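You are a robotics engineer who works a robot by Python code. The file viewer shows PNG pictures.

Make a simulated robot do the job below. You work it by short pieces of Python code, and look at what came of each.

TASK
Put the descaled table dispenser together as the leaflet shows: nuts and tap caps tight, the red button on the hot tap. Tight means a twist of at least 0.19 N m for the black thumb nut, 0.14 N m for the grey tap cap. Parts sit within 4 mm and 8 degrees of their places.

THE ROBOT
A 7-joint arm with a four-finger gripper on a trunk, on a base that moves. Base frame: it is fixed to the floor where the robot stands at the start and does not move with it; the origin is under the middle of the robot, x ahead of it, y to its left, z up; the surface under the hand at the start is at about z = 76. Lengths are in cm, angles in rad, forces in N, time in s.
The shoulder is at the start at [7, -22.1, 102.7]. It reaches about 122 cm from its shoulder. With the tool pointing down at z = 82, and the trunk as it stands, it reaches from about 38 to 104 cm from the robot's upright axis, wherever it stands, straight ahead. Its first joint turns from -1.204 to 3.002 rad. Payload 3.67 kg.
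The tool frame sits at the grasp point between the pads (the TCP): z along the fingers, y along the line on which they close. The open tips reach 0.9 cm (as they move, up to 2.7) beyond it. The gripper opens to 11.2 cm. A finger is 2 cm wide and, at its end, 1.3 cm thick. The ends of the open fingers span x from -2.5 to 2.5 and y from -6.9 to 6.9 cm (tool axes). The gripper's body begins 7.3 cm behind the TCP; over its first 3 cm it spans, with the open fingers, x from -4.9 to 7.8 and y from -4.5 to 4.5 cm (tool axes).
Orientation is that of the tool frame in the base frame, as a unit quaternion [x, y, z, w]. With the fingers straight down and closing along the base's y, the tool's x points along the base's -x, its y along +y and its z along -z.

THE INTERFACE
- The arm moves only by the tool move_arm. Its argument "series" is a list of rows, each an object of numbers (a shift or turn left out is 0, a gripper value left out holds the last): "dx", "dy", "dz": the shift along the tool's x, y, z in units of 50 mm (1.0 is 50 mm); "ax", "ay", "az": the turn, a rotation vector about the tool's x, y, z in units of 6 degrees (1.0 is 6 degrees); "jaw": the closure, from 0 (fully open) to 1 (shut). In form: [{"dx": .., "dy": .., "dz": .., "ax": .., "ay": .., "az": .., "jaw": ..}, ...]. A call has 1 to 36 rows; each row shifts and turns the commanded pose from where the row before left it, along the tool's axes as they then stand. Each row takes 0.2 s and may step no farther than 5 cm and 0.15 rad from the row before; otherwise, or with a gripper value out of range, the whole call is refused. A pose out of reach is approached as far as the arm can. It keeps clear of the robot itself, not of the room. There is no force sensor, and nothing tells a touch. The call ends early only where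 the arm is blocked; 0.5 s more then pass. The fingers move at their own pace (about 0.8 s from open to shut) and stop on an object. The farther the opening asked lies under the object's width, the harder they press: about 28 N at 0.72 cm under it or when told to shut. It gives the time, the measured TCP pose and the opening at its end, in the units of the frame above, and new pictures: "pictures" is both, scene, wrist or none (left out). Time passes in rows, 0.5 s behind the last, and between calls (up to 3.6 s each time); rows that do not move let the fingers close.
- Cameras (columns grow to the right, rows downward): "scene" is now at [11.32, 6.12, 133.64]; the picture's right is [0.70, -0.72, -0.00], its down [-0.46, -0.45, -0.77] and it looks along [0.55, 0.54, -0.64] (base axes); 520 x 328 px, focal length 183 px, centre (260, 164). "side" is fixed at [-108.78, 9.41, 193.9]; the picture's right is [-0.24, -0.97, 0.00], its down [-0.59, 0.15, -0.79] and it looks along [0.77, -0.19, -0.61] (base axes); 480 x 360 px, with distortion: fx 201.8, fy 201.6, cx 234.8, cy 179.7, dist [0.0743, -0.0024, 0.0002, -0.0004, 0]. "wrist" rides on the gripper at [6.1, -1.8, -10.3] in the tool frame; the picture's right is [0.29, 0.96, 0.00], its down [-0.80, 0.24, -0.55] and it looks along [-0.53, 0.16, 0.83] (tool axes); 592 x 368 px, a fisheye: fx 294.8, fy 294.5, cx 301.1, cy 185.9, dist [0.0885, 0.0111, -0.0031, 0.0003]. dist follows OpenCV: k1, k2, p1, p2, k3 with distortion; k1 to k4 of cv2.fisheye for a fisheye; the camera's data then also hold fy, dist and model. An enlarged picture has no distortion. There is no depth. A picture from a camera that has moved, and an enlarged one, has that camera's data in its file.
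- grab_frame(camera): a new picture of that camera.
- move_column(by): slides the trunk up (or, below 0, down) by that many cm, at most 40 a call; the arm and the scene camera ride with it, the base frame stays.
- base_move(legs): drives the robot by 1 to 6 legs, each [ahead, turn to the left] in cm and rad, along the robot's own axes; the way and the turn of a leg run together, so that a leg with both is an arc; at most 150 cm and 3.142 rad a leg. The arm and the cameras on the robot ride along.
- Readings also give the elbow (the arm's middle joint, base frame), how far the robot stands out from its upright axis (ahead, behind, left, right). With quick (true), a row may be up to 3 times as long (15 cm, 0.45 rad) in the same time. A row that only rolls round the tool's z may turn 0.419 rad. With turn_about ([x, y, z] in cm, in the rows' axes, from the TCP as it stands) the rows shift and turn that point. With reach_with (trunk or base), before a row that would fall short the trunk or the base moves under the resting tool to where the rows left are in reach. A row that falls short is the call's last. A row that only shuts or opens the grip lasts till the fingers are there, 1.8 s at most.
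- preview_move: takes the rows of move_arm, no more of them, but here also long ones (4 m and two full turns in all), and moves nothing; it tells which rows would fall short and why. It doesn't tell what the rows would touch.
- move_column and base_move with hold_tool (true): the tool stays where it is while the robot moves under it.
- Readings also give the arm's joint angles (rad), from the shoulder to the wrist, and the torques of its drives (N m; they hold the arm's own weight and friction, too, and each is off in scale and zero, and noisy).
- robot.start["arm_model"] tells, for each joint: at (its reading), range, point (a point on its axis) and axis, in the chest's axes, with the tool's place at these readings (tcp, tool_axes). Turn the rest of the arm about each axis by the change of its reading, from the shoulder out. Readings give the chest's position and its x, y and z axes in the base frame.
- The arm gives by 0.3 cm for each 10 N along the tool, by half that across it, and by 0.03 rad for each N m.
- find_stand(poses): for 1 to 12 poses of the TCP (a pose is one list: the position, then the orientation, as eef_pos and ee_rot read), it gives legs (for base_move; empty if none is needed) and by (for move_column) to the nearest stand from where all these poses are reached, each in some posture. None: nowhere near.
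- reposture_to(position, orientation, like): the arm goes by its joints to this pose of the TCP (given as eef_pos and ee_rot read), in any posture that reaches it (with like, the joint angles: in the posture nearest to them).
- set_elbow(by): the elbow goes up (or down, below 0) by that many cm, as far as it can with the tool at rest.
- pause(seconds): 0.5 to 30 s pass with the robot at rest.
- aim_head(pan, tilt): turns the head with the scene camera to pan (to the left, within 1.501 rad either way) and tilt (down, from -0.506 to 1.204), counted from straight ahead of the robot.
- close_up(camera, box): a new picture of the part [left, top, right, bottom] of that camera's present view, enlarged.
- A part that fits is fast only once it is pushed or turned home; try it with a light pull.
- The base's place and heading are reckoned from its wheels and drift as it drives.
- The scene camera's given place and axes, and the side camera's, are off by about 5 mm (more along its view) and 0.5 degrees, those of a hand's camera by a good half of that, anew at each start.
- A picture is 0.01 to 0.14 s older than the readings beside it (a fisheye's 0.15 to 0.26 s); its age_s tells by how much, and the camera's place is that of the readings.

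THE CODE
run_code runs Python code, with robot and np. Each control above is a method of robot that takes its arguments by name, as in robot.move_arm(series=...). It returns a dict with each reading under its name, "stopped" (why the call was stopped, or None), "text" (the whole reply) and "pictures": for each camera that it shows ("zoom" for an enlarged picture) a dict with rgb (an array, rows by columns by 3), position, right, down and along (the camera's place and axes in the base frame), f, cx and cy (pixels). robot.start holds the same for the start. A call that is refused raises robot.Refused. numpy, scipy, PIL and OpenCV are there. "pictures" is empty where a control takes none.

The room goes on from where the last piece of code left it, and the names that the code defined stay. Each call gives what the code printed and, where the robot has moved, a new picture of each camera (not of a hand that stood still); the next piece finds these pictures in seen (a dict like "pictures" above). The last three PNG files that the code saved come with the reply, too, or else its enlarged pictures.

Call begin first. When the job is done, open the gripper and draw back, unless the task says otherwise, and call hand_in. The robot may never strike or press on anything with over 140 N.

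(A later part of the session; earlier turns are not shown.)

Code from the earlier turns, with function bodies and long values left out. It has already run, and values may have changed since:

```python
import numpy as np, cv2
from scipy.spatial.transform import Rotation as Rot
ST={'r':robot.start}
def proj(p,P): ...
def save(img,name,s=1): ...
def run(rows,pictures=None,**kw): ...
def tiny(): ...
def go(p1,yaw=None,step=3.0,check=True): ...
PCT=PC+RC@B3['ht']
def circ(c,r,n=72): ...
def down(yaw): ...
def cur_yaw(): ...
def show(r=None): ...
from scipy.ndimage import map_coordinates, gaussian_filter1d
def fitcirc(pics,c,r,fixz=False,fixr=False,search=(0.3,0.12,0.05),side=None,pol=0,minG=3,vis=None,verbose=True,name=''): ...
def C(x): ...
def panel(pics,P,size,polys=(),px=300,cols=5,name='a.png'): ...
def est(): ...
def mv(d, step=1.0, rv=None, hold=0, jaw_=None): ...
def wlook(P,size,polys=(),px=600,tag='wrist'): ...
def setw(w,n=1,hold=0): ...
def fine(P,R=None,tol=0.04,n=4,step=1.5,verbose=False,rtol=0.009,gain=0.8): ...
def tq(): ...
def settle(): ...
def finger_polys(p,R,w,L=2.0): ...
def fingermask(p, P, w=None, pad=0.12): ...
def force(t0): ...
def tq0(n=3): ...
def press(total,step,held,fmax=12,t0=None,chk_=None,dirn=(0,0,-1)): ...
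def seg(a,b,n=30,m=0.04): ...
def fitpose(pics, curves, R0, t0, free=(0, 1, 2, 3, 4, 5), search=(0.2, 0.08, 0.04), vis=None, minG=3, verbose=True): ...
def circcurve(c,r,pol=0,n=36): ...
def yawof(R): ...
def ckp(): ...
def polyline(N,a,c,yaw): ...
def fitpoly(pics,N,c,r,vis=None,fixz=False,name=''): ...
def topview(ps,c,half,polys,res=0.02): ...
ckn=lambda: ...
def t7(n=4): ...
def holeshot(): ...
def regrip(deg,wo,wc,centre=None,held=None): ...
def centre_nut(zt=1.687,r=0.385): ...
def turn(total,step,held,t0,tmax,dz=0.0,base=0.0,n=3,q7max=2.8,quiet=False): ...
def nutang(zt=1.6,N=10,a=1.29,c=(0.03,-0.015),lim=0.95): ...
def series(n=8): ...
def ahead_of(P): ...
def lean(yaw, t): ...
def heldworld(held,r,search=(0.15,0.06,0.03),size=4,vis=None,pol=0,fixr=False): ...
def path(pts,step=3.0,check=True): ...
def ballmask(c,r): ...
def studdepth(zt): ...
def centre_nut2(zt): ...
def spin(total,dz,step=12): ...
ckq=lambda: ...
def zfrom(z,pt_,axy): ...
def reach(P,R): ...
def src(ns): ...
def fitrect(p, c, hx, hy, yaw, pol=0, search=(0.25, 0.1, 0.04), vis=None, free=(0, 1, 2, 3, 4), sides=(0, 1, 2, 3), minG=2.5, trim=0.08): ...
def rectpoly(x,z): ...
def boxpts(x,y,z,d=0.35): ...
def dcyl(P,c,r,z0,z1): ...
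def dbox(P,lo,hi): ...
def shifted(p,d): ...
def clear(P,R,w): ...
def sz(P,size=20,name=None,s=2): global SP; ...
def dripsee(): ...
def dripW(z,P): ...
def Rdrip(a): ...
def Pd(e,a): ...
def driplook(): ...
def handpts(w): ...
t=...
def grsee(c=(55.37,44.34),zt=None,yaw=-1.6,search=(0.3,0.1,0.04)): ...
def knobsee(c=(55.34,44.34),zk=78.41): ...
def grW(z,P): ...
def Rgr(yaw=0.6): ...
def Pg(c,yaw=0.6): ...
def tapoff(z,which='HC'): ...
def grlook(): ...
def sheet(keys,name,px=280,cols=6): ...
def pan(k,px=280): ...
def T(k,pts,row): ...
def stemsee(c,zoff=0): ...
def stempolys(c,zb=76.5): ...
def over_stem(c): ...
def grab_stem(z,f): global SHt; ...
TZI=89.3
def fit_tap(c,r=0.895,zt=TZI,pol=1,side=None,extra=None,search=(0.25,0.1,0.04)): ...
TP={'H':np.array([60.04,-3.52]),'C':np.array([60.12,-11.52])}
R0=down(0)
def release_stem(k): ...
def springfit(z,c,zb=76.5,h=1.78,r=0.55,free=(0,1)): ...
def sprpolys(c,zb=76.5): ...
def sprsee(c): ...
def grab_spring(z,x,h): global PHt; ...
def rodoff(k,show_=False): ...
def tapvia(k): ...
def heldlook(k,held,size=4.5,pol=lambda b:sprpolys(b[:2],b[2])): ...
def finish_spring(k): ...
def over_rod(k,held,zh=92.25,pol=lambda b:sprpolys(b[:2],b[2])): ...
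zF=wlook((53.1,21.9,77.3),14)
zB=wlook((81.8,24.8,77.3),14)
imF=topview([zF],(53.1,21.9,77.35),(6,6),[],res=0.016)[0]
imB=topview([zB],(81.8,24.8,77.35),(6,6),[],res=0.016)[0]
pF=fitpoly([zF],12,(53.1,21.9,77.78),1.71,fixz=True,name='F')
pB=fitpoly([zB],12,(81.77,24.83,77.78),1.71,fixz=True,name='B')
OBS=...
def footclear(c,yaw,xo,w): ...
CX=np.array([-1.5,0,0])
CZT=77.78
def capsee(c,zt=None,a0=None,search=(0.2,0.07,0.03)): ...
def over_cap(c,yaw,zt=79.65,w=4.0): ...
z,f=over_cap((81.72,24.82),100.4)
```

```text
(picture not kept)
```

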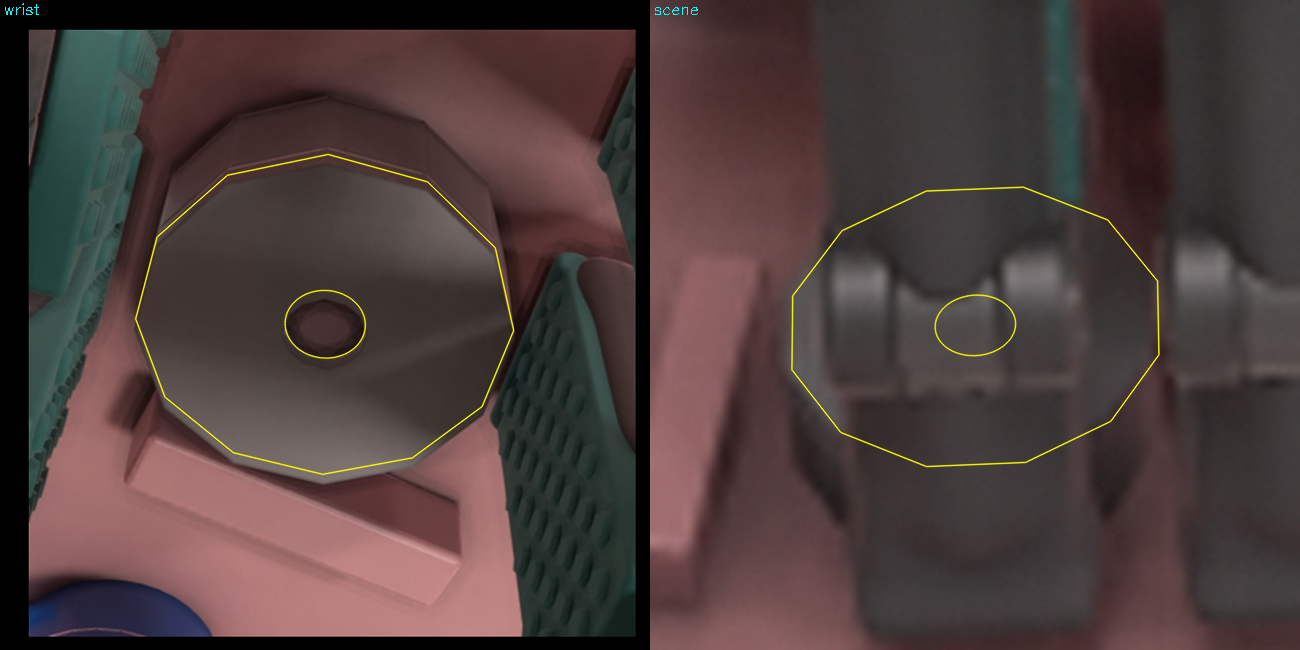

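```python
tiny()
def capcurves(hole=True):
    V=polyline(12,1.684,np.zeros(3),0);out=[]
    for i in range(12):
        P=V[i]+np.linspace(0.12,0.88,8)[:,None]*(V[i+1]-V[i]);out.append((P,P*[1.05,1.05,1],0))
    return out
def capfit(z,c,yaw,free=(0,1,2,5),search=(0.12,0.05,0.03),verbose=True):
    R,t=fitpose([z],capcurves(),Rot.from_euler('z',yaw,degrees=True).as_matrix(),c,free=free,search=search,vis=lambda p,P:fingermask(p,P,pad=0.03),minG=1.5,verbose=verbose)
    return R,t
def cappolys(R,t): return [polyline(12,1.684,np.zeros(3),0)@R.T+t,circ([0,0,0],0.37)@R.T+t]
def capheld(guess):
    p,R=est();c=p+R.apply(guess);z=wlook(c,5);Rc,t=capfit(z,c,cur_yaw());ht=z['tR'].T@(t-z['tp'])
    print('cap in hand',ht,'phase %.1f'%((np.degrees(np.arctan2(Rc[1,0],Rc[0,0]))-yawof(Rot.from_matrix(z['tR']))+15)%30-15));return ht,z,Rc,t
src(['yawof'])
setw(3.6,n=2,hold=1);setw(2.7,n=5,hold=2);settle();show()
mv([0,0,1.0],0.2);mv([0,0,3],1);settle()
KH,z,Rc,t=capheld(np.array([-1.6,0,1.92]));panel([z],t,5,cappolys(Rc,t),px=700,name='a.png');
```

```text
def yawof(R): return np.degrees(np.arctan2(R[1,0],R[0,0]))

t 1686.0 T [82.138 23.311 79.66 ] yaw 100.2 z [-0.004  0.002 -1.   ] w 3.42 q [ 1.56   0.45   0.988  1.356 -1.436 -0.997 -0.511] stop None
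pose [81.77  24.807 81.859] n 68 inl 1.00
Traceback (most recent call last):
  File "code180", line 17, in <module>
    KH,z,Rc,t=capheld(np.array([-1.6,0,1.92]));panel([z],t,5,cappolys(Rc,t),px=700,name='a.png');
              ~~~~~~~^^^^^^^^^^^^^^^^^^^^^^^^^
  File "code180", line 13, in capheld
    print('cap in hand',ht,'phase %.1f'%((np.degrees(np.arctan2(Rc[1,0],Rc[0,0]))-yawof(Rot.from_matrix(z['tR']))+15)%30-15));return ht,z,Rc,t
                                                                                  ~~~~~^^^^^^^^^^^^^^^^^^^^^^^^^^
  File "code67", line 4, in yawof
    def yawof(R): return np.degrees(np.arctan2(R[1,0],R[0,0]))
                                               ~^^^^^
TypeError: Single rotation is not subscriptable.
at 1689 s; pictures: scene, wrist, side, t.png
```

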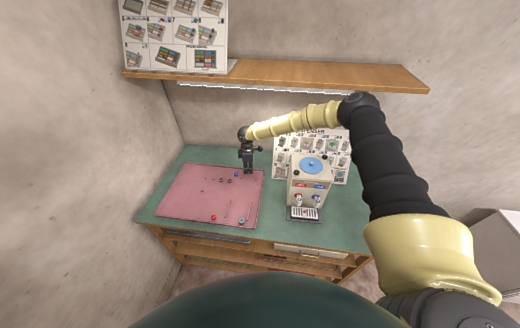

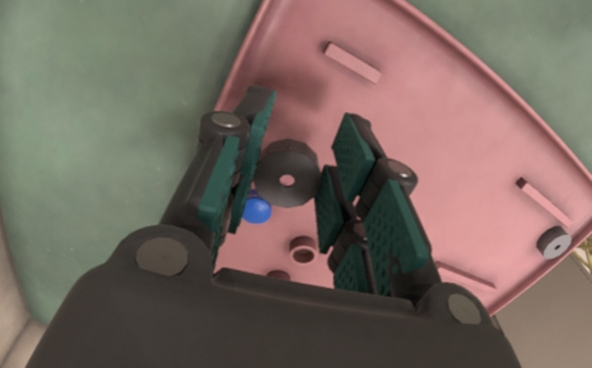

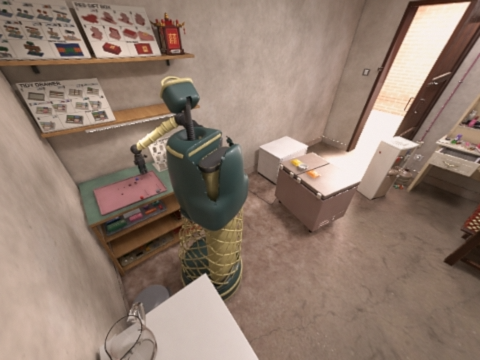

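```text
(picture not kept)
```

```python
tiny()
def tyaw(M): return np.degrees(np.arctan2(-M[1,0],-M[0,0]))
def capheld(guess):
    p,R=est();c=p+R.apply(guess);z=wlook(c,5);Rc,t=capfit(z,c,cur_yaw());ht=z['tR'].T@(t-z['tp'])
    print('cap in hand',ht,'phase %.1f'%((yawof(Rc)-tyaw(z['tR'])+15)%30-15));return ht,z,Rc,t
KH,z,Rc,t=capheld(np.array([-1.6,0,1.92]));im0=panel([z],t,5,cappolys(Rc,t),px=600,name=None)
R6,t6=capfit(z,t,yawof(Rc),free=(0,1,2,3,4,5),search=(0.05,0.03));print('tilt',z['tR'].T@R6[:,2],z['tR'].T@(t6-z['tp']))
go((76,24,92),50);go((66,18,99),0);go((57,10,99),0);ims=[]
for P,ks in(((60.3,2.6,99.0),'H'),((60.0,-5.6,99.5),'C')):
    print(clear(P,R0,3.4));go(P,0);settle()
    for k in ks:
        o,im=rodoff(k);ims.append(im)
save(im0,'a.png');save(np.hstack(ims),'b.png');show();print(ST['r']['chest position'])
```

```text
pose [81.77  24.807 81.86 ] n 66 inl 1.00
cap in hand [-1.505 -0.009  1.722] phase 0.4
pose [81.766 24.817 81.841] n 67 inl 1.00
tilt [-0.001 -0.003 -1.   ] [-1.515 -0.008  1.741]
{'H': 6.97, 'C': 11.49, 'wall': 1.2, 'nut': 1.7, 'low': 96.3, 'body': 106.3}
H tap [60.086 -3.46  89.328] rod [60.13  -3.486 91.908  0.181] off [ 0.044 -0.026]
{'H': 7.35, 'C': 7.47, 'wall': 1.5, 'nut': 2.19, 'low': 96.8, 'body': 106.8}
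C tap [ 60.121 -11.5    89.285] rod [ 60.129 -11.607  91.865   0.182] off [ 0.007 -0.108]
t 1698.2 T [60.002 -5.655 99.62 ] yaw -0.3 z [-0.003  0.003 -1.   ] w 3.42 q [ 2.251  1.134  0.623  2.304 -1.569 -1.159  1.408] stop None
[-3.14, 4.53, 128.33]
at 1698 s; pictures: scene, wrist, side, t.png, a.png, b.png
```

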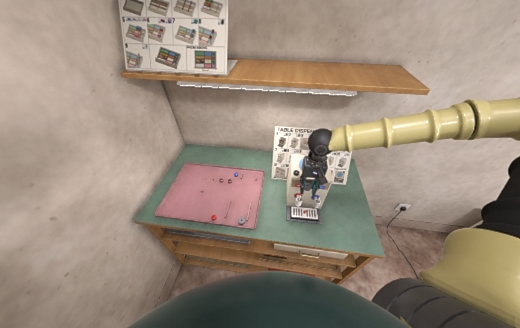

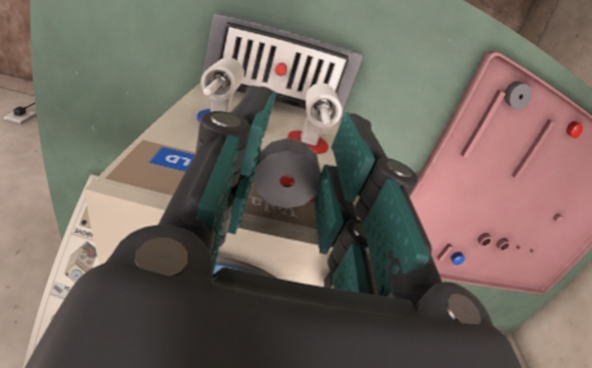

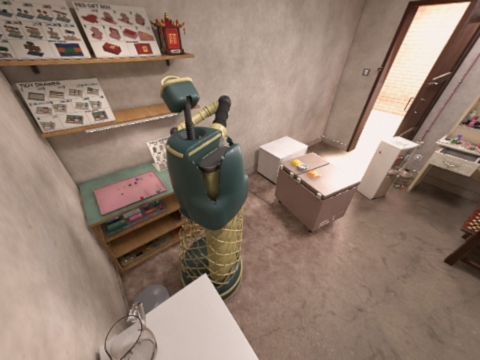

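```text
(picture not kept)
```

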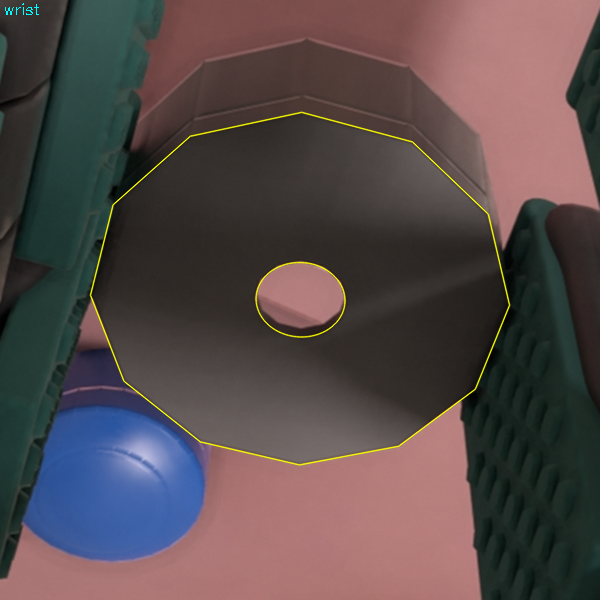

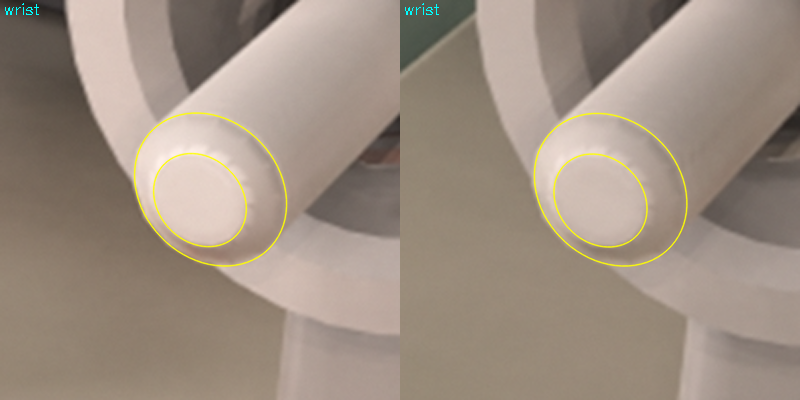

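```python
tiny()
RO={'H':np.array([0.04,-0.02]),'C':np.array([0.01,-0.10])}
def cylmask(held,r,h):
    def m(p,P):
        Q=(P-p['tp'])@p['tR'];ok=np.ones(len(Q),bool)
        for zz in np.linspace(held[2],held[2]+h,4):
            t=(zz-PCT[2])/(Q[:,2]-PCT[2]);S=PCT+(Q-PCT)*t[:,None];ok&=(np.hypot(S[:,0]-held[0],S[:,1]-held[1])>r)|(t>1)
        return ok
    return m
def tapdirect(k,mask,show_=False):
    z=wlook(np.r_[TP[k],88.5],6);vis=lambda p,P:fingermask(p,P)&mask(p,P)
    cur=[circcurve([0,0,0],0.895,pol=1,n=72),circcurve([0,0,0.16],1.295,n=72)]
    s=circ([0,0,SEAM-TZI],1.3,72)[:-1];near=s[:,0]<-0.15;i=np.nonzero(near)[0]
    R,t=fitpose([z],cur,np.eye(3),np.r_[TP[k],TZI],free=(0,1,2),search=(0.2,0.08,0.035),vis=vis,minG=2,verbose=False)
    globals()['ZL']=(z,t);return t
SEAM=86.5
def tappolys(t): return [circ(t,0.895),circ(t+[0,0,0.16],1.295),circ(t+[0,0,SEAM-TZI],1.3)]
def over_tap(k,held,mask,zh,R=None,n=5):
    R=R or R0;fine(np.r_[TP[k],zh+0.6]-R.apply(held),R,tol=0.15,n=1,step=1.0)
    for i in range(n):
        settle();t=tapdirect(k,mask);z=ZL[0];h=z['tp']+z['tR']@held;dz=t[2]-TZI;e=np.r_[t[:2]+RO[k]-h[:2],zh+dz-h[2]];print('  tap',t,'e',e)
        if (np.abs(e[:2]).max()<0.035 and abs(e[2])<0.12) or i==n-1: break
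        if abs(e[2])<0.12: e[2]=0
        mv(e*np.where(np.abs(e)>0.3,1,0.85),0.3)
    return panel([z],t,6,tappolys(t),px=600,name=None)
im=over_tap('C',KH,cylmask(KH,1.8,1.45),94.8);save(im,'a.png');show()
```

```text
fine 1 err [-0.013  0.107  0.017] rot [-1.516 -4.856  4.906]
  tap [ 60.047 -11.587  89.302] e [-0.063 -0.059 -0.574]
  tap [ 60.1   -11.516  89.389] e [-0.011 -0.047  0.   ]
  tap [ 60.101 -11.539  89.379] e [-0.014 -0.063 -0.01 ]
  tap [ 60.113 -11.591  89.171] e [ 0.103  0.012 -0.103]
  tap [ 60.132 -11.611  89.292] e [-0.051 -0.015  0.014]
t 1705.2 T [ 58.679 -11.731  96.5  ] yaw -0.3 z [-0.003  0.003 -1.   ] w 3.42 q [ 2.281  1.306  0.541  2.33  -1.674 -1.208  1.325] stop None
at 1705 s; pictures: scene, wrist, side, t.png, a.png
```

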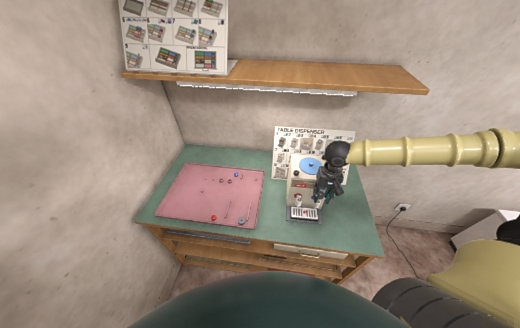

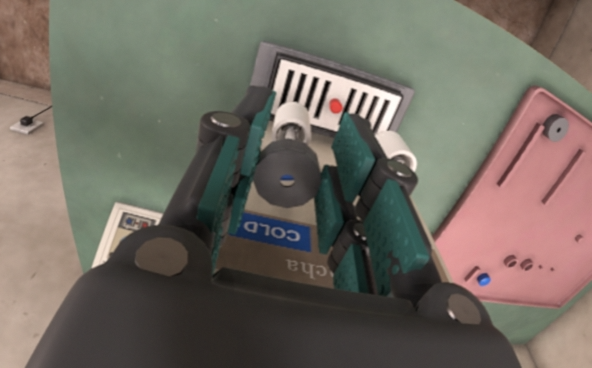

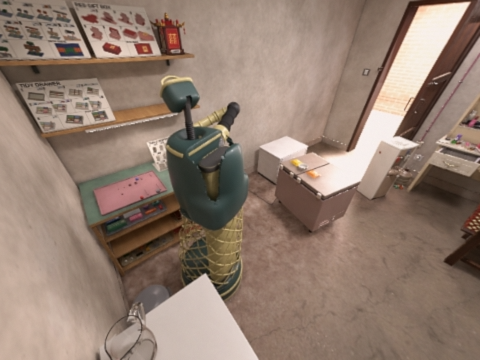

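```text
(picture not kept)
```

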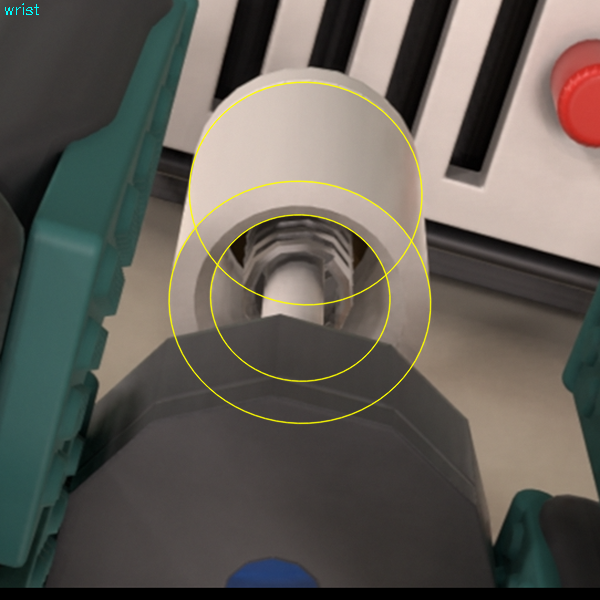

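```python
tiny()
SEAM=86.45
def seamfit(k,mask):
    z=wlook(np.r_[TP[k],88],6);vis=lambda p,P:fingermask(p,P)&mask(p,P)
    f=fitcirc([z],np.r_[TP[k],SEAM-0.42],1.3,fixz=True,fixr=True,side='near',pol=0,search=(0.2,0.08,0.04),vis=vis,verbose=False);return z,f
def holelook():
    settle();p,R=est();c=p+R.apply(KH);z=wlook(c,2.0);z2=wlook(c-[0,0,1.5],7);print('cap top',c,clear(p,R,3.4))
    im=panel([z],c,1.8,px=500,name=None);im=(255*(im/255)**0.7)
    return np.hstack([im,panel([z],c,1.8,[circ(c,0.37),circ(np.r_[c[:2],91.88],0.18)],px=500,name=None),panel([z2],c-[0,0,1.5],7,tappolys(np.r_[c[:2],TZI])+cappolys(Rot.from_euler('z',cur_yaw(),degrees=True).as_matrix(),c),px=500,name=None)])
t0=tq0();mv([-0.02,0,-2.3],0.3);print(force(t0));a=holelook()
press(0.45,0.15,KH,fmax=3,t0=t0);b=holelook();save(np.vstack([a,b]),'a.png')
```

```text
[-0.724  0.27  -1.344]
cap top [ 60.102 -11.671  92.531] {'H': 4.38, 'C': 2.13, 'wall': 2.19, 'nut': 5.4, 'low': 91.55, 'body': 101.53}
  cmd 0.15 [ 60.152 -11.587  92.325] lag -0.06 F [ 0.1  0.  -0.3] 
  cmd 0.30 [ 60.118 -11.518  92.305] lag 0.07 F [-0.6  0.  -1. ] 
  cmd 0.45 [ 60.123 -11.579  92.039] lag -0.04 F [ 0.2 -0.4  0.8] 
cap top [ 60.177 -11.638  92.064] {'H': 4.15, 'C': 1.67, 'wall': 1.71, 'nut': 5.31, 'low': 91.08, 'body': 101.06}
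at 1711 s; pictures: scene, wrist, side, t.png, a.png
```

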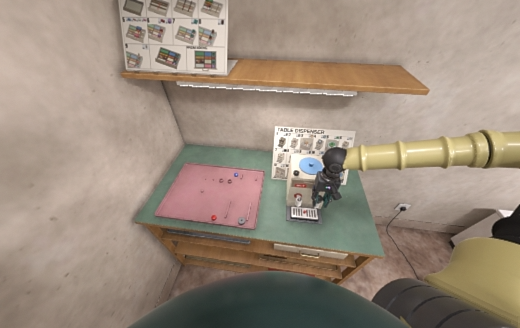

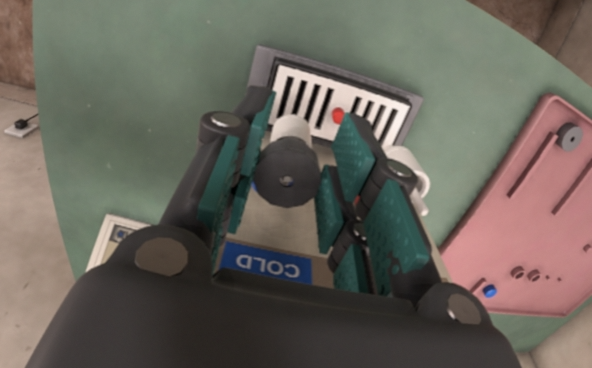

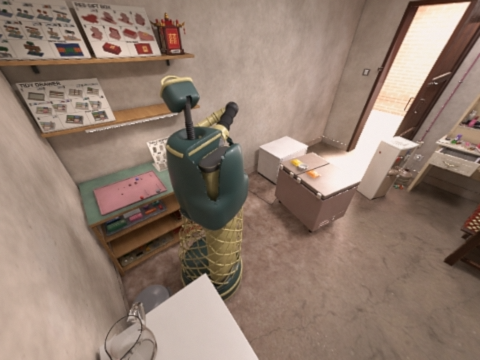

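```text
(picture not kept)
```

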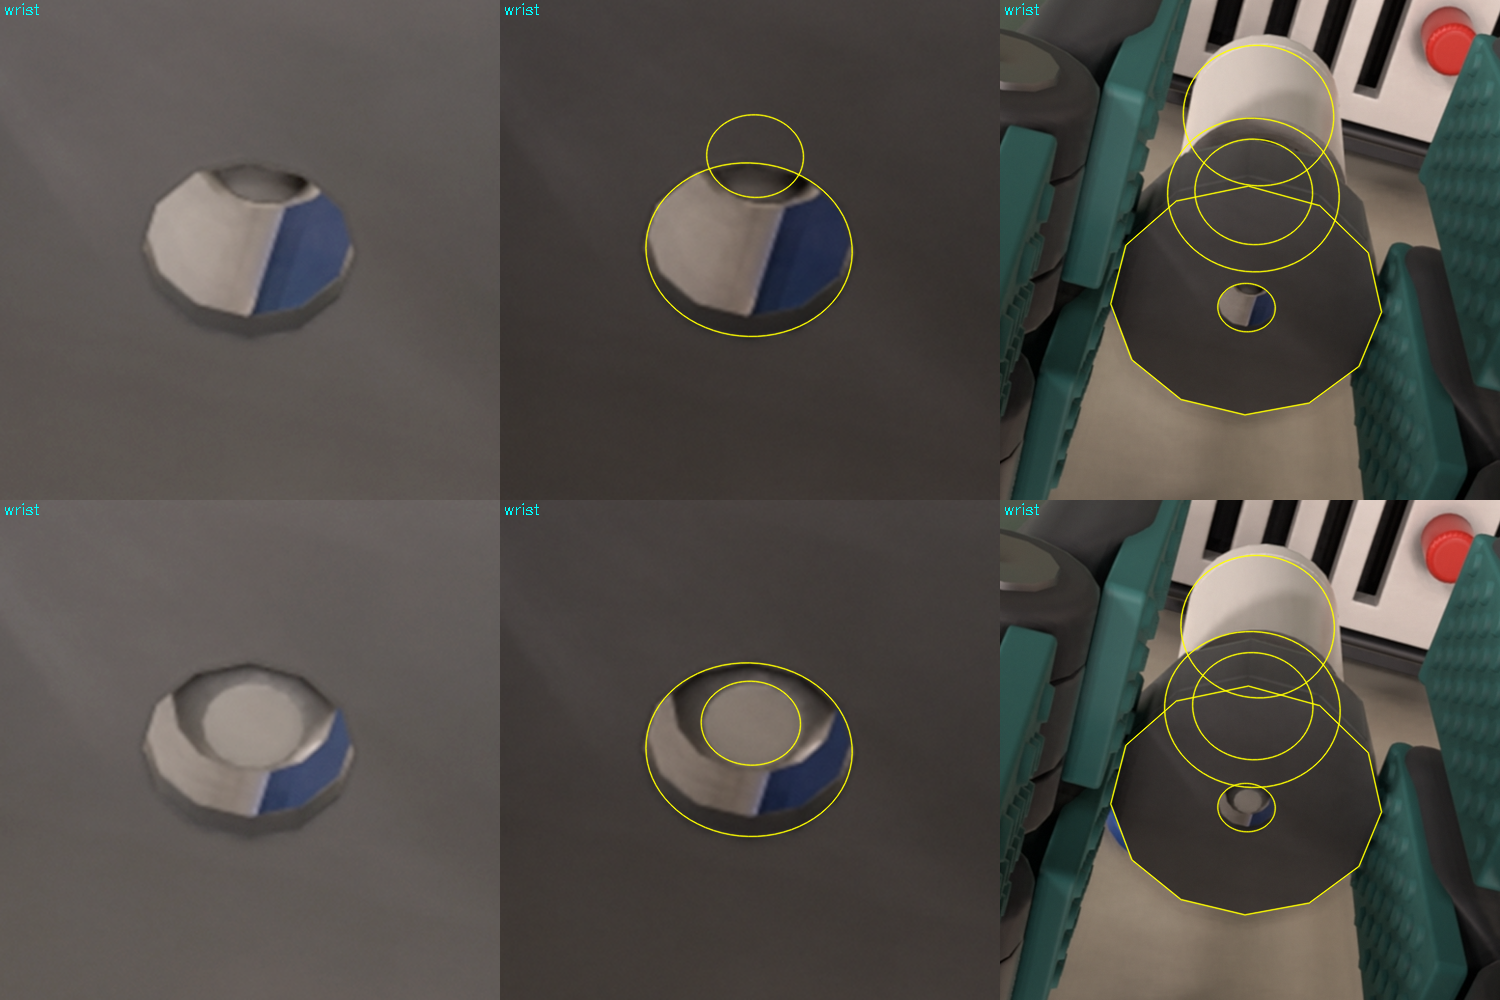

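```python
tiny()
mv([0,0,-0.5],0.15);print(force(t0));mv([-0.01,0.09,-0.45],0.15);print(force(t0))
t0=tq0();press(1.5,0.12,KH,fmax=4,t0=t0);save(holelook(),'a.png');capheld(KH);show()
```

```text
[ 0.55  -0.086 -0.063]
[-0.186  0.073 -0.115]
  cmd 0.12 [ 60.105 -11.482  91.103] lag 0.08 F [-0.2 -0.3  0.3] 
  cmd 0.24 [ 60.171 -11.437  90.939] lag 0.03 F [ 0.1 -0.2 -1.3] 
  cmd 0.36 [ 60.211 -11.483  90.878] lag 0.09 F [ 0.1 -0.8  1.6] 
  cmd 0.48 [ 60.164 -11.565  90.685] lag 0.02 F [-0.2  0.4  0.5] 
  cmd 0.60 [ 60.166 -11.534  90.638] lag 0.09 F [-0.9  0.4 -0.1] 
  cmd 0.72 [ 60.021 -11.464  90.466] lag 0.04 F [-1.4 -0.5 -0.6] 
  cmd 0.84 [ 60.067 -11.532  90.322] lag 0.01 F [-1.8 -0.8 -1.8] 
  cmd 0.96 [ 60.073 -11.522  90.34 ] lag 0.15 F [-1.2 -2.5  5.6] 
cap top [ 60.078 -11.523  90.337] {'H': 3.56, 'C': 0.4, 'wall': 0.47, 'nut': 5.19, 'low': 89.35, 'body': 99.34}
pose [ 60.048 -11.529  90.36 ] n 64 inl 0.98
cap in hand [-1.475 -0.016  1.7  ] phase 1.0
t 1718.6 T [ 58.62  -11.542  92.09 ] yaw -0.3 z [-0.004 -0.001 -1.   ] w 3.42 q [ 2.196  1.257  0.51   2.306 -1.745 -1.112  1.365] stop None
at 1719 s; pictures: scene, wrist, side, t.png, a.png
```

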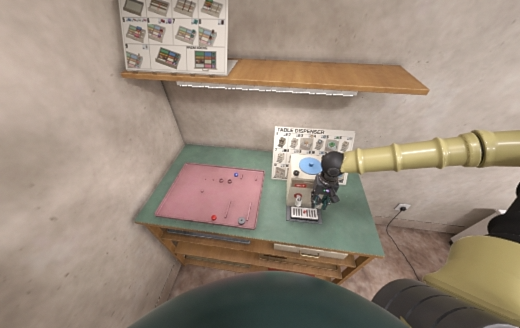

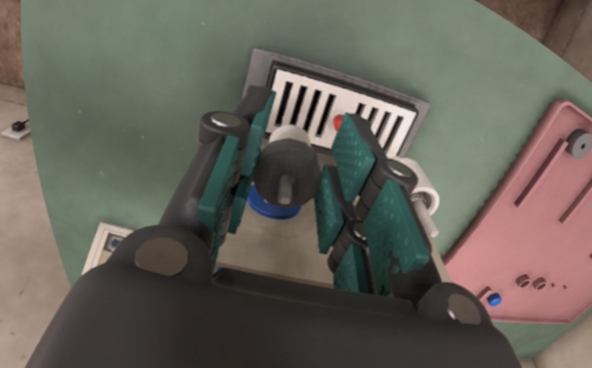

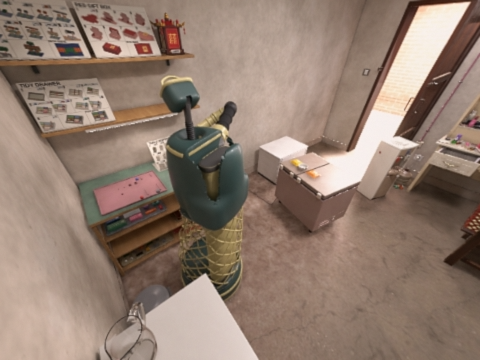

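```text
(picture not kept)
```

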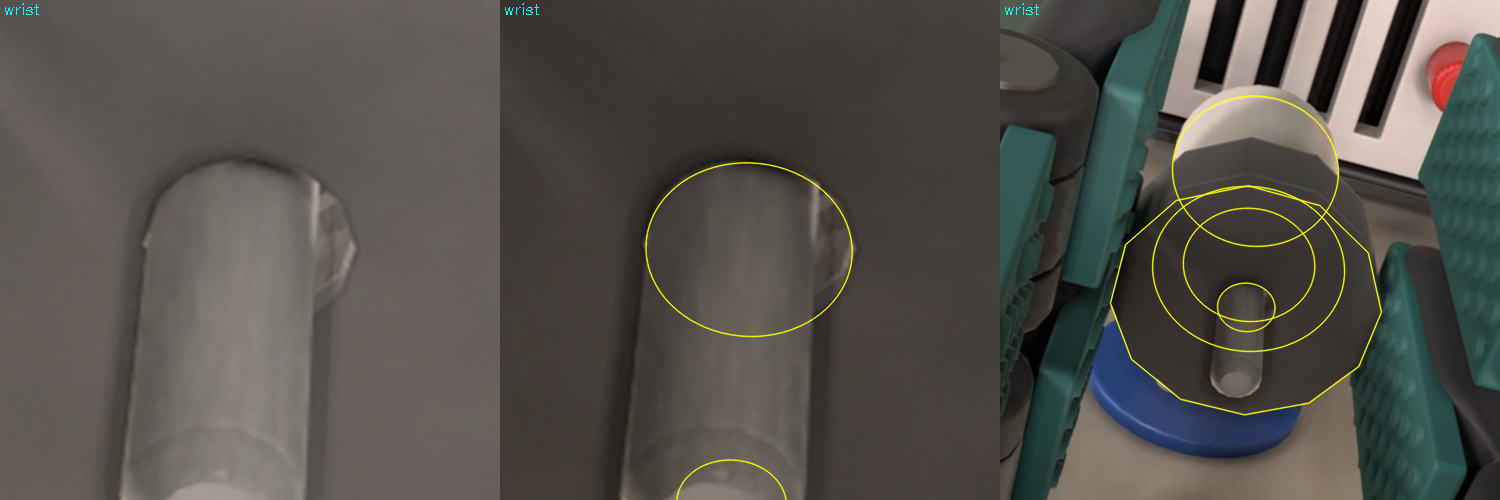

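```python
tiny()
TL=12;GH=np.array([0,0,2.08])
def Rc_(psi): return lean(psi,-TL)
for k in 'CH':
    for ps in(-15,-10,16,21):
        print(k,ps,clear(np.r_[TP[k],89.2]-Rc_(ps).apply(GH),Rc_(ps),4.0))
mv([0,0,0.15],0.1);setw(4.0,n=3,hold=1);settle()
def capnow(k,zt,yaw,search=(0.15,0.06,0.03),free=(0,1,2,5),verbose=False):
    z=wlook(np.r_[TP[k],zt],5.5);rod=lambda p,P:np.linalg.norm(proj(p,P)-proj(p,np.r_[TP[k],91.6]),axis=1)>0.5*p['f']/13
    R,t=fitpose([z],capcurves(),Rot.from_euler('z',yaw,degrees=True).as_matrix(),np.r_[TP[k],zt],free=free,search=search,vis=lambda p,P:fingermask(p,P,pad=0.03)&rod(p,P),minG=1.5,verbose=verbose)
    return z,R,t
z,Rk,t=capnow('C',90.35,0.7,verbose=True);print(yawof(Rk))
R=Rc_(0.7);path([(np.r_[t[:2],t[2]-0.45]-R.apply(GH),R)],step=0.4);settle()
z,Rk,t=capnow('C',90.35,0.7,verbose=True);print(yawof(Rk),'G',z['tp']+z['tR']@GH);s=sz(t,11)
panel([z,s],t,6,cappolys(Rk,t),px=650,name='a.png');show()
```

```text
C -15 {'H': 2.86, 'C': 0.4, 'wall': -0.01, 'nut': 5.89, 'low': 88.09, 'body': 96.75}
C -10 {'H': 3.02, 'C': 0.63, 'wall': 0.3, 'nut': 5.67, 'low': 88.09, 'body': 96.75}
C 16 {'H': 2.92, 'C': 0.35, 'wall': 0.04, 'nut': 5.61, 'low': 88.09, 'body': 96.75}
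C 21 {'H': 2.75, 'C': 0.09, 'wall': -0.01, 'nut': 5.81, 'low': 88.09, 'body': 96.75}
H -15 {'H': 0.47, 'C': 2.92, 'wall': 0.05, 'nut': 0.73, 'low': 88.09, 'body': 96.75}
H -10 {'H': 0.7, 'C': 2.95, 'wall': 0.44, 'nut': 1.07, 'low': 88.09, 'body': 96.75}
H 16 {'H': 0.43, 'C': 2.86, 'wall': -0.01, 'nut': 2.12, 'low': 88.09, 'body': 96.75}
H 21 {'H': 0.17, 'C': 2.65, 'wall': -0.01, 'nut': 2.18, 'low': 88.09, 'body': 96.75}
pose [ 59.994 -11.605  90.374] n 72 inl 1.00
-0.24651425279321046
pose [ 60.075 -11.504  90.3  ] n 72 inl 1.00
-0.12113285686613864 G [ 59.986 -11.486  89.87 ]
t 1723.2 T [ 59.547 -11.541  91.9  ] yaw 0.8 z [ 0.216  0.003 -0.976] w 3.91 q [ 2.21   1.293  0.48   2.388 -2.051 -1.108  1.518] stop None
at 1723 s; pictures: scene, wrist, side, t.png, a.png
```

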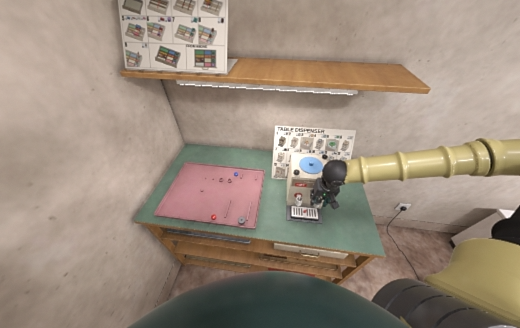

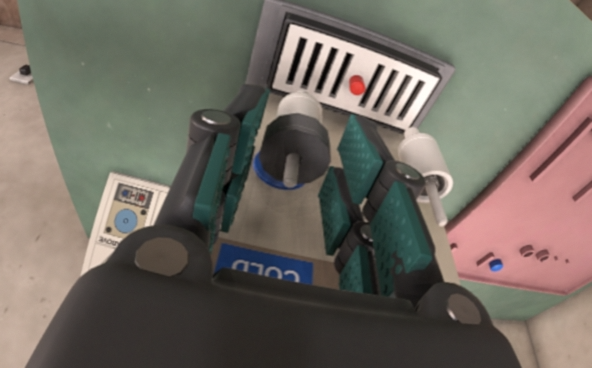

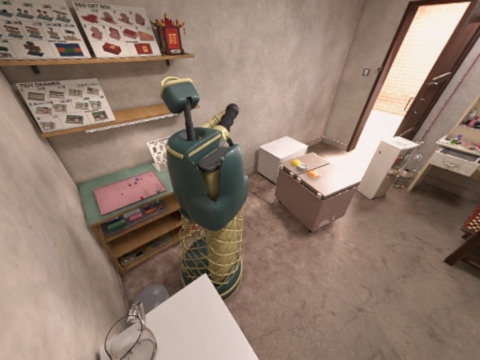

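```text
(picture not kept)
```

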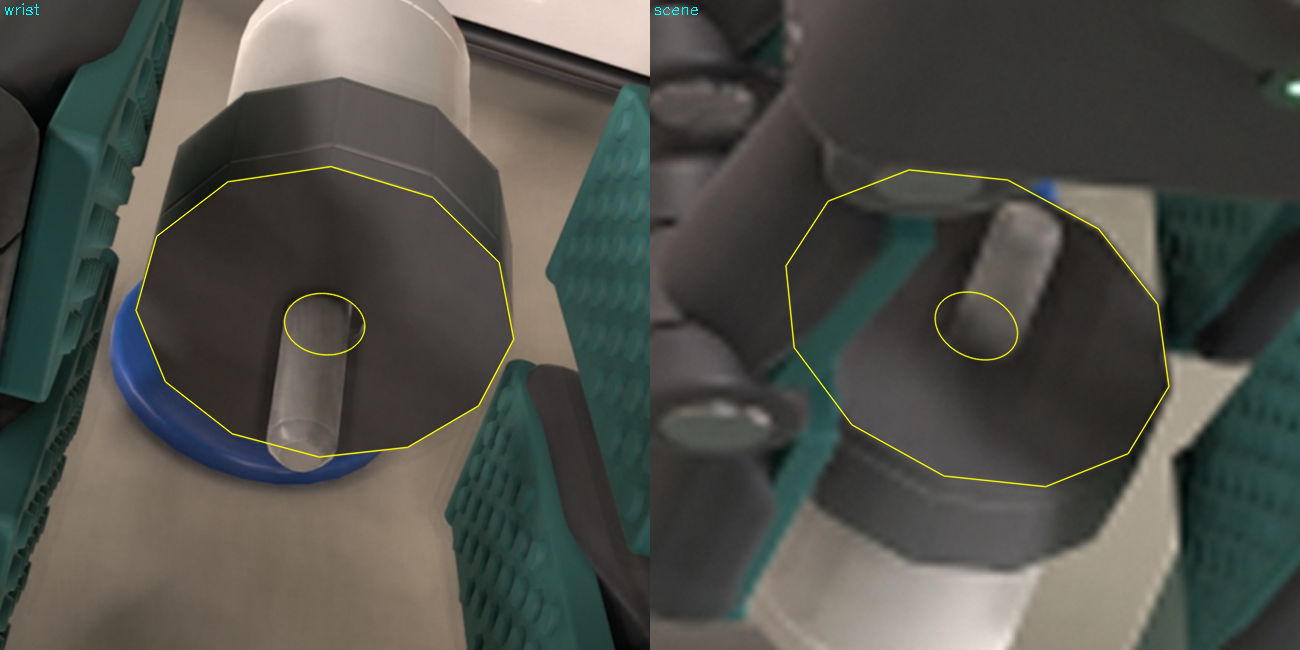

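```python
tiny()
TL=16
for k in 'CH':
    for ps in(-15.5,15.5): print(k,ps,clear(np.r_[TP[k],89.25]-Rc_(ps).apply(GH),Rc_(ps),4.0))
def turn(deg,hold=0):
    # clockwise from above, about the upright through the grip centre
    n=int(np.ceil(abs(deg)/7.6));a=np.array([np.sin(np.radians(TL)),0,np.cos(np.radians(TL))])*deg/n/6
    return run([dict(ax=float(a[0]),az=float(a[2]))]*n+[{}]*hold,turn_about=[float(v) for v in GH])
CAPZ={'C':90.33};LOG={'C':[],'H':[]};TURN={'C':0,'H':0}
def recentre(k,depth=0.5,n=2,tol=0.045):
    for i in range(n+1):
        settle();ph=cur_yaw();z,Rk,t=capnow(k,CAPZ[k],ph);g=z['tp']+z['tR']@GH;e=t-[0,0,depth]-g;d=(yawof(Rk)-tyaw(z['tR'])+15)%30-15
        if i==n or (np.abs(e[:2]).max()<tol and abs(e[2])<0.08): break
        mv(e*0.85,0.15)
    CAPZ[k]=t[2];print('  cap',t,'e',e,'phase %.1f'%d,'yaw %.1f'%tyaw(z['tR']));return z,Rk,t,d
R=Rc_(0);path([(np.r_[t[:2],t[2]-0.5]-R.apply(GH),R)],step=0.3)
z,Rk,t,d=recentre('C')
B=[]
for i in range(2):
    turn(-12);a=tq()[6];turn(12);B.append([a,tq()[6]]);settle();B[-1].append(tq()[6])
print(np.array(B));z,Rk,t,d=recentre('C')
t0=tq0();setw(2.75,n=4,hold=2);print(ST['r']['gripper_width'],force(t0));mv([0,0,-0.12],0.1);print(force(t0))
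turn(15);print('T',tq()[6],force(t0));TURN['C']+=15
z,Rk,t=capnow('C',CAPZ['C'],cur_yaw());print(t,yawof(Rk),cur_yaw());s=sz(t,14)
panel([z,s],t,7,cappolys(Rk,t),px=650,name='a.png');show()
```

```text
C -15.5 {'H': 2.84, 'C': 0.37, 'wall': 0.52, 'nut': 5.94, 'low': 87.98, 'body': 96.12}
C 15.5 {'H': 2.98, 'C': 0.37, 'wall': 0.52, 'nut': 6.18, 'low': 87.98, 'body': 96.12}
H -15.5 {'H': 0.45, 'C': 2.95, 'wall': 0.6, 'nut': 1.41, 'low': 87.98, 'body': 96.12}
H 15.5 {'H': 0.45, 'C': 2.88, 'wall': 0.6, 'nut': 2.83, 'low': 87.98, 'body': 96.12}
  cap [ 60.232 -11.488  90.235] e [-0.022 -0.035  0.037] phase 0.2 yaw -0.1
[[-0.07 -0.13 -0.03]
 [-0.1  -0.11  0.02]]
  cap [ 60.038 -11.576  90.263] e [-0.025 -0.021 -0.012] phase 0.2 yaw -0.1
3.36 [-1.727  2.407 -1.975]
[2.261 1.709 0.944]
T -0.11 [ 2.264 -0.15   3.967]
[ 60.187 -11.503  90.277] -14.87990800170492 -15.146577375971166
t 1733.5 T [ 59.632 -11.371  91.72 ] yaw -15.1 z [ 0.264 -0.074 -0.962] w 3.36 q [ 2.138  1.246  0.531  2.403 -2.128 -1.183  1.881] stop None
at 1733 s; pictures: scene, wrist, side, t.png, a.png
```

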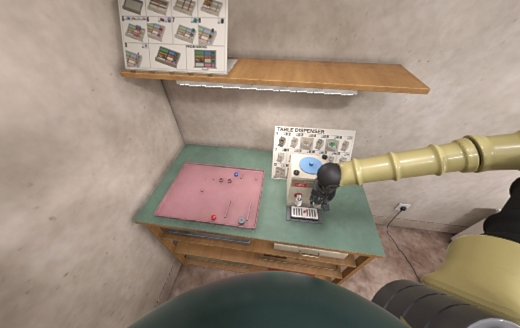

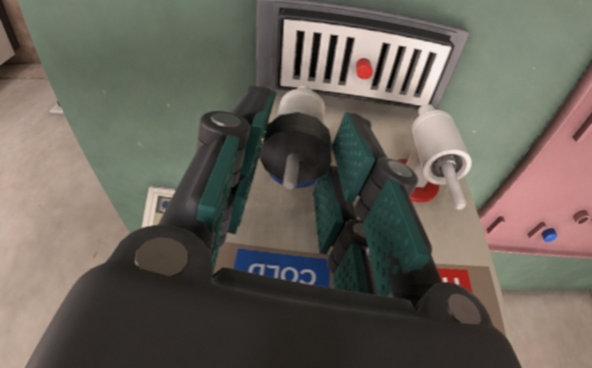

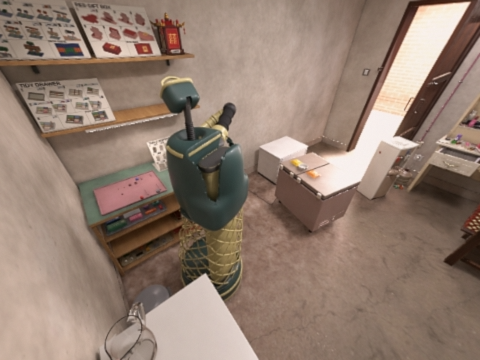

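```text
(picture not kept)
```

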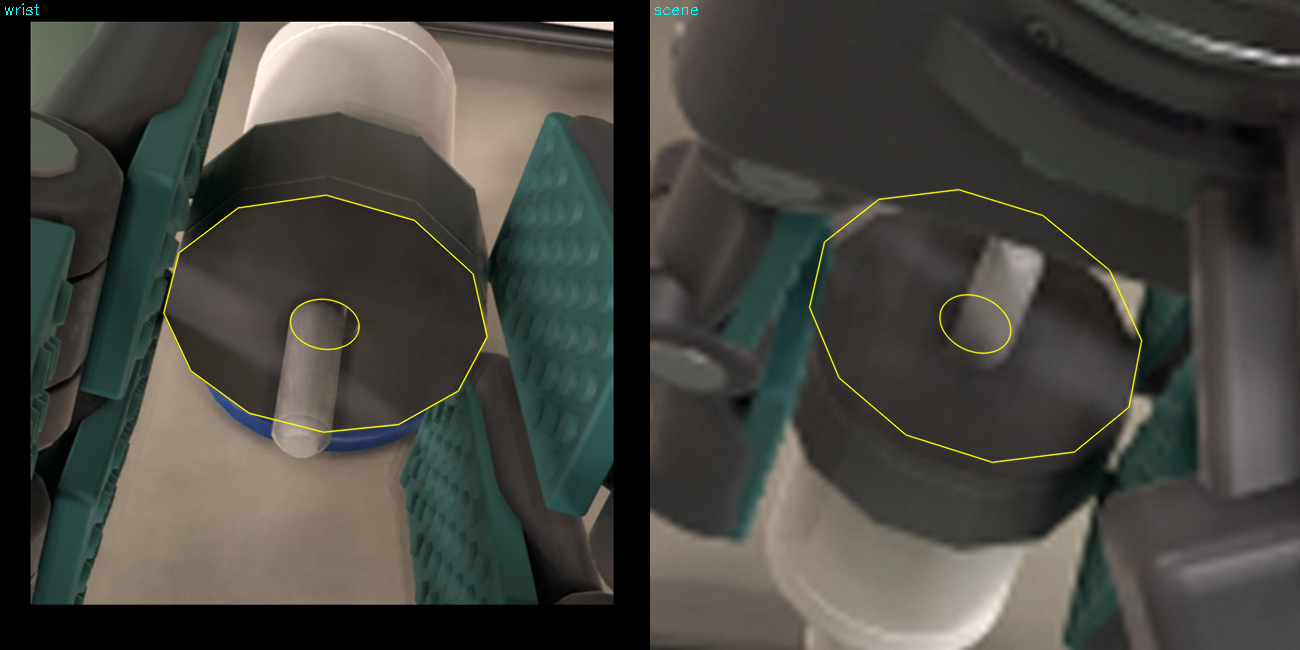

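```python
tiny()
B7=-0.075;PRESSED=0.12
def relheight(k):
    z,Rk,t=capnow(k,CAPZ[k],cur_yaw());o='H' if k=='C' else 'C'
    try:
        if o in CAPZ and CAPZ.get(o+'done'):
            _,_,t2=capnow(o,CAPZ[o],CAPZ[o+'yaw']);ref=t2[2]-CAPZ[o]
        else: ref=fit_tap(TP[o])[2][2]-TZI
    except Exception: ref=np.nan
    return t[2]-ref,(yawof(Rk)-tyaw(z['tR'])+15)%30-15
def stroke(k,pr=0.0,rec=False,wg=2.75,sub=2,Tstop=0.16):
    global PRESSED
    setw(3.95,n=1,hold=2)
    if PRESSED: mv([0,0,PRESSED],0.15);PRESSED=0
    turn(-30)
    if rec: recentre(k,n=1)
    t0=tq();setw(wg,n=3,hold=2)
    if pr: mv([0,0,-pr],0.15);PRESSED=pr
    Ts=[]
    for i in range(sub):
        r=turn(30/sub);Ts.append(tq()[6]-B7);TURN[k]+=30/sub
    F=force(t0);hz,ph=relheight(k);LOG[k].append((TURN[k],np.mean(Ts),hz))
    print('turn',TURN[k],'T',np.round(Ts,2),'F',np.round(F,1),'z %.2f'%hz,'phase %.1f'%ph,'w',ST['r']['gripper_width'],'yaw %.1f'%cur_yaw())
    return np.mean(Ts),ph
print(relheight('C'))
for i in range(6):
    Tm,ph=stroke('C',pr=0.12,rec=(i%3==0))
    if Tm>0.14 or abs(ph)>3: break
z,Rk,t=capnow('C',CAPZ['C'],cur_yaw());panel([z],t,6,cappolys(Rk,t),px=600,name='a.png');
```

```text
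(np.float64(90.43378171555014), np.float64(0.24338891854485034))
  cap [ 60.009 -11.509  90.262] e [ 0.015  0.002 -0.03 ] phase 0.5 yaw 14.9
turn 45.0 T [ 0.   -0.08] F [1.1 0.7 0.8] z 90.27 phase -0.1 w 3.36 yaw -15.0
turn 75.0 T [ 0.   -0.12] F [5.  1.3 4. ] z 90.41 phase -0.4 w 3.37 yaw -15.3
turn 105.0 T [ 0.   -0.01] F [ 0.5  1.6 -2.1] z 90.18 phase -0.3 w 3.36 yaw -15.2
  cap [ 60.143 -11.511  90.19 ] e [ 0.025 -0.006 -0.067] phase 0.0 yaw 14.8
turn 135.0 T [0.06 0.12] F [ 0.5  1.4 -0.6] z 90.21 phase -0.1 w 3.36 yaw -15.4
turn 165.0 T [ 0.   -0.04] F [-3.3  0.7  0.5] z 90.19 phase -0.3 w 3.36 yaw -15.2
turn 195.0 T [-0.08 -0.08] F [-0.1  0.5 -1.8] z 90.17 phase -0.7 w 3.36 yaw -15.3
at 1772 s; pictures: scene, wrist, side, t.png, a.png
```

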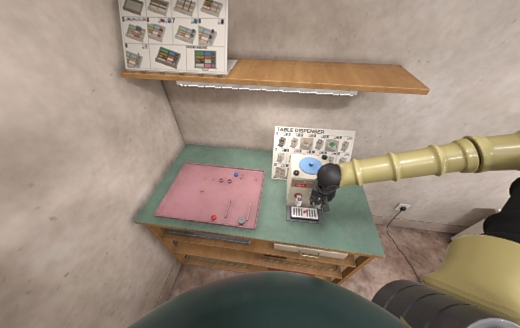

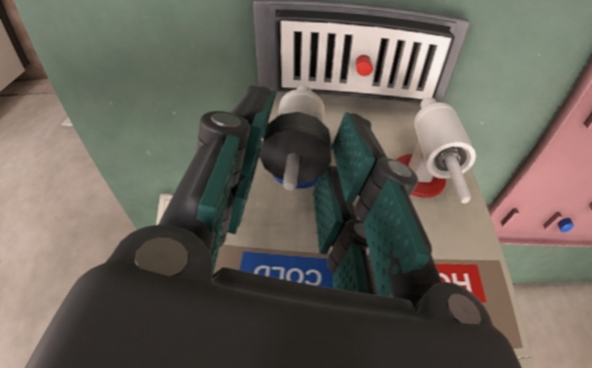

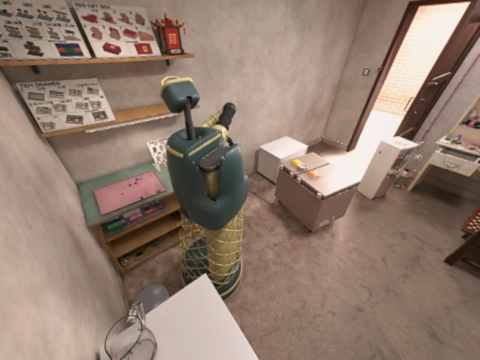

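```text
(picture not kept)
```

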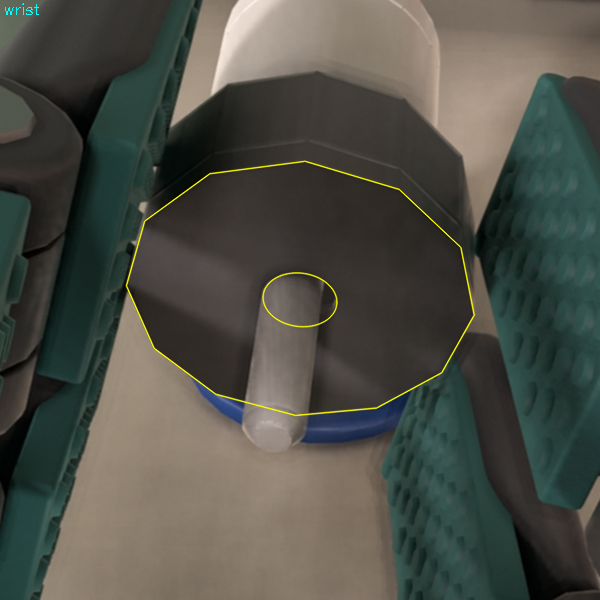

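```python
tiny()
def pulltest(k):
    global PRESSED
    if PRESSED: mv([0,0,PRESSED],0.15);PRESSED=0
    t0=tq0();h0=seamh(k);mv([0,0,0.2],0.1);F=force(t0);settle();F2=force(t0);h1=seamh(k);mv([0,0,-0.2],0.1);print('pull F',np.round(F,1),np.round(F2,1),'height',h0,h1)
def seamh(k):
    z,Rk,t=capnow(k,CAPZ[k],cur_yaw());z2=wlook(np.r_[t[:2],87.5],5)
    dh=np.arange(3.0,4.3,0.01);v=z2['position'][:2]-t[:2];a0=np.arctan2(v[1],v[0]);an=a0+np.linspace(-0.7,0.7,30);g=z2['rgb'].astype(np.float32).mean(2);pr=[]
    for d in dh:
        uv=proj(z2,np.c_[t[0]+1.3*np.cos(an),t[1]+1.3*np.sin(an),0*an+t[2]-d]);pr.append(map_coordinates(g,[uv[:,1]-.5,uv[:,0]-.5],order=1).mean())
    pr=np.array(pr);q=gaussian_filter1d(pr,1.5)-gaussian_filter1d(pr,6);return round(float(SEAM+dh[np.argmax(q[8:-8])+8]),2)
def relheight(k):
    z,Rk,t=capnow(k,CAPZ[k],cur_yaw());return seamh(k),(yawof(Rk)-tyaw(z['tR'])+15)%30-15
pulltest('C')
for i in range(9):
    Tm,ph=stroke('C',pr=0.0,rec=(i%3==0))
    if Tm>0.13 or abs(ph)>3: break
```

```text
pull F [-0.2  4.4 -6.8] [-0.9  4.1 -7.5] height 90.17 90.18
  cap [ 60.01  -11.612  90.187] e [-0.016  0.041 -0.084] phase 0.1 yaw 14.8
turn 225.0 T [-0.07  0.03] F [-1.5  0.9 -1.8] z 90.16 phase -0.8 w 3.34 yaw -15.0
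turn 255.0 T [-0.1   0.02] F [-1.3  1.6 -4. ] z 90.14 phase -0.8 w 3.36 yaw -15.4
turn 285.0 T [-0.1 -0.1] F [-4.  -0.  -1.7] z 90.14 phase -1.0 w 3.36 yaw -15.4
  cap [ 60.075 -11.664  90.081] e [ 0.02  -0.044  0.047] phase -2.3 yaw 14.6
turn 315.0 T [-0.06 -0.03] F [-0.8  1.5 -8.2] z 90.11 phase -1.0 w 3.39 yaw -15.2
turn 345.0 T [0.08 0.02] F [-3.4  1.8 -7.3] z 90.06 phase -2.0 w 3.37 yaw -15.3
turn 375.0 T [0.02 0.03] F [ 4.5  0.3 -0.9] z 90.07 phase -1.6 w 3.42 yaw -15.3
  cap [ 60.087 -11.607  90.061] e [0.023 0.007 0.011] phase -2.2 yaw 14.8
turn 405.0 T [-0.1  -0.02] F [ 4.5  1.5 -2.3] z 90.05 phase -2.4 w 3.35 yaw -15.3
turn 435.0 T [-0.01  0.05] F [-1.5  0.9  0.6] z 89.96 phase -5.1 w 3.36 yaw -15.3
at 1820 s; pictures: scene, wrist, side, t.png
```

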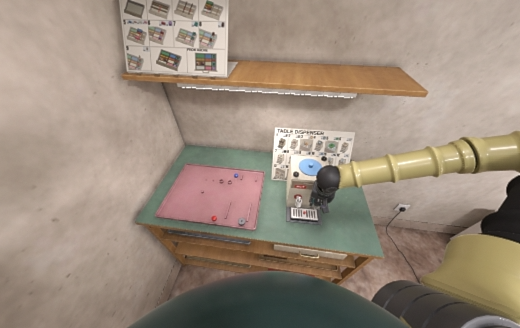

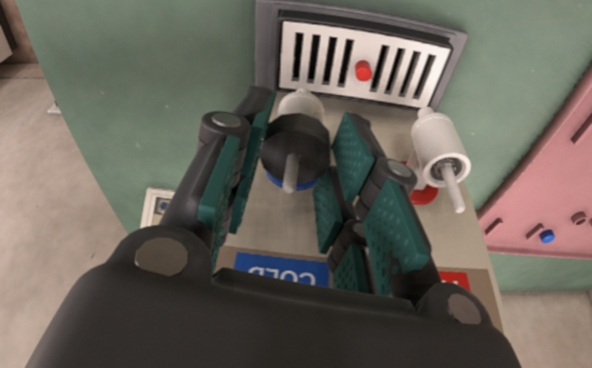

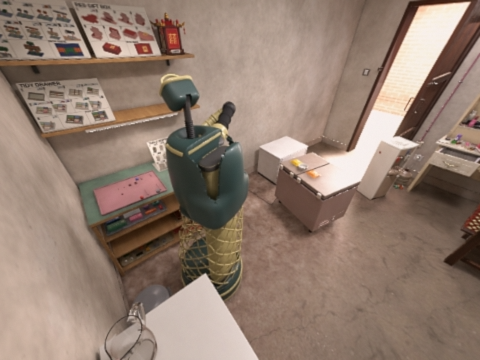

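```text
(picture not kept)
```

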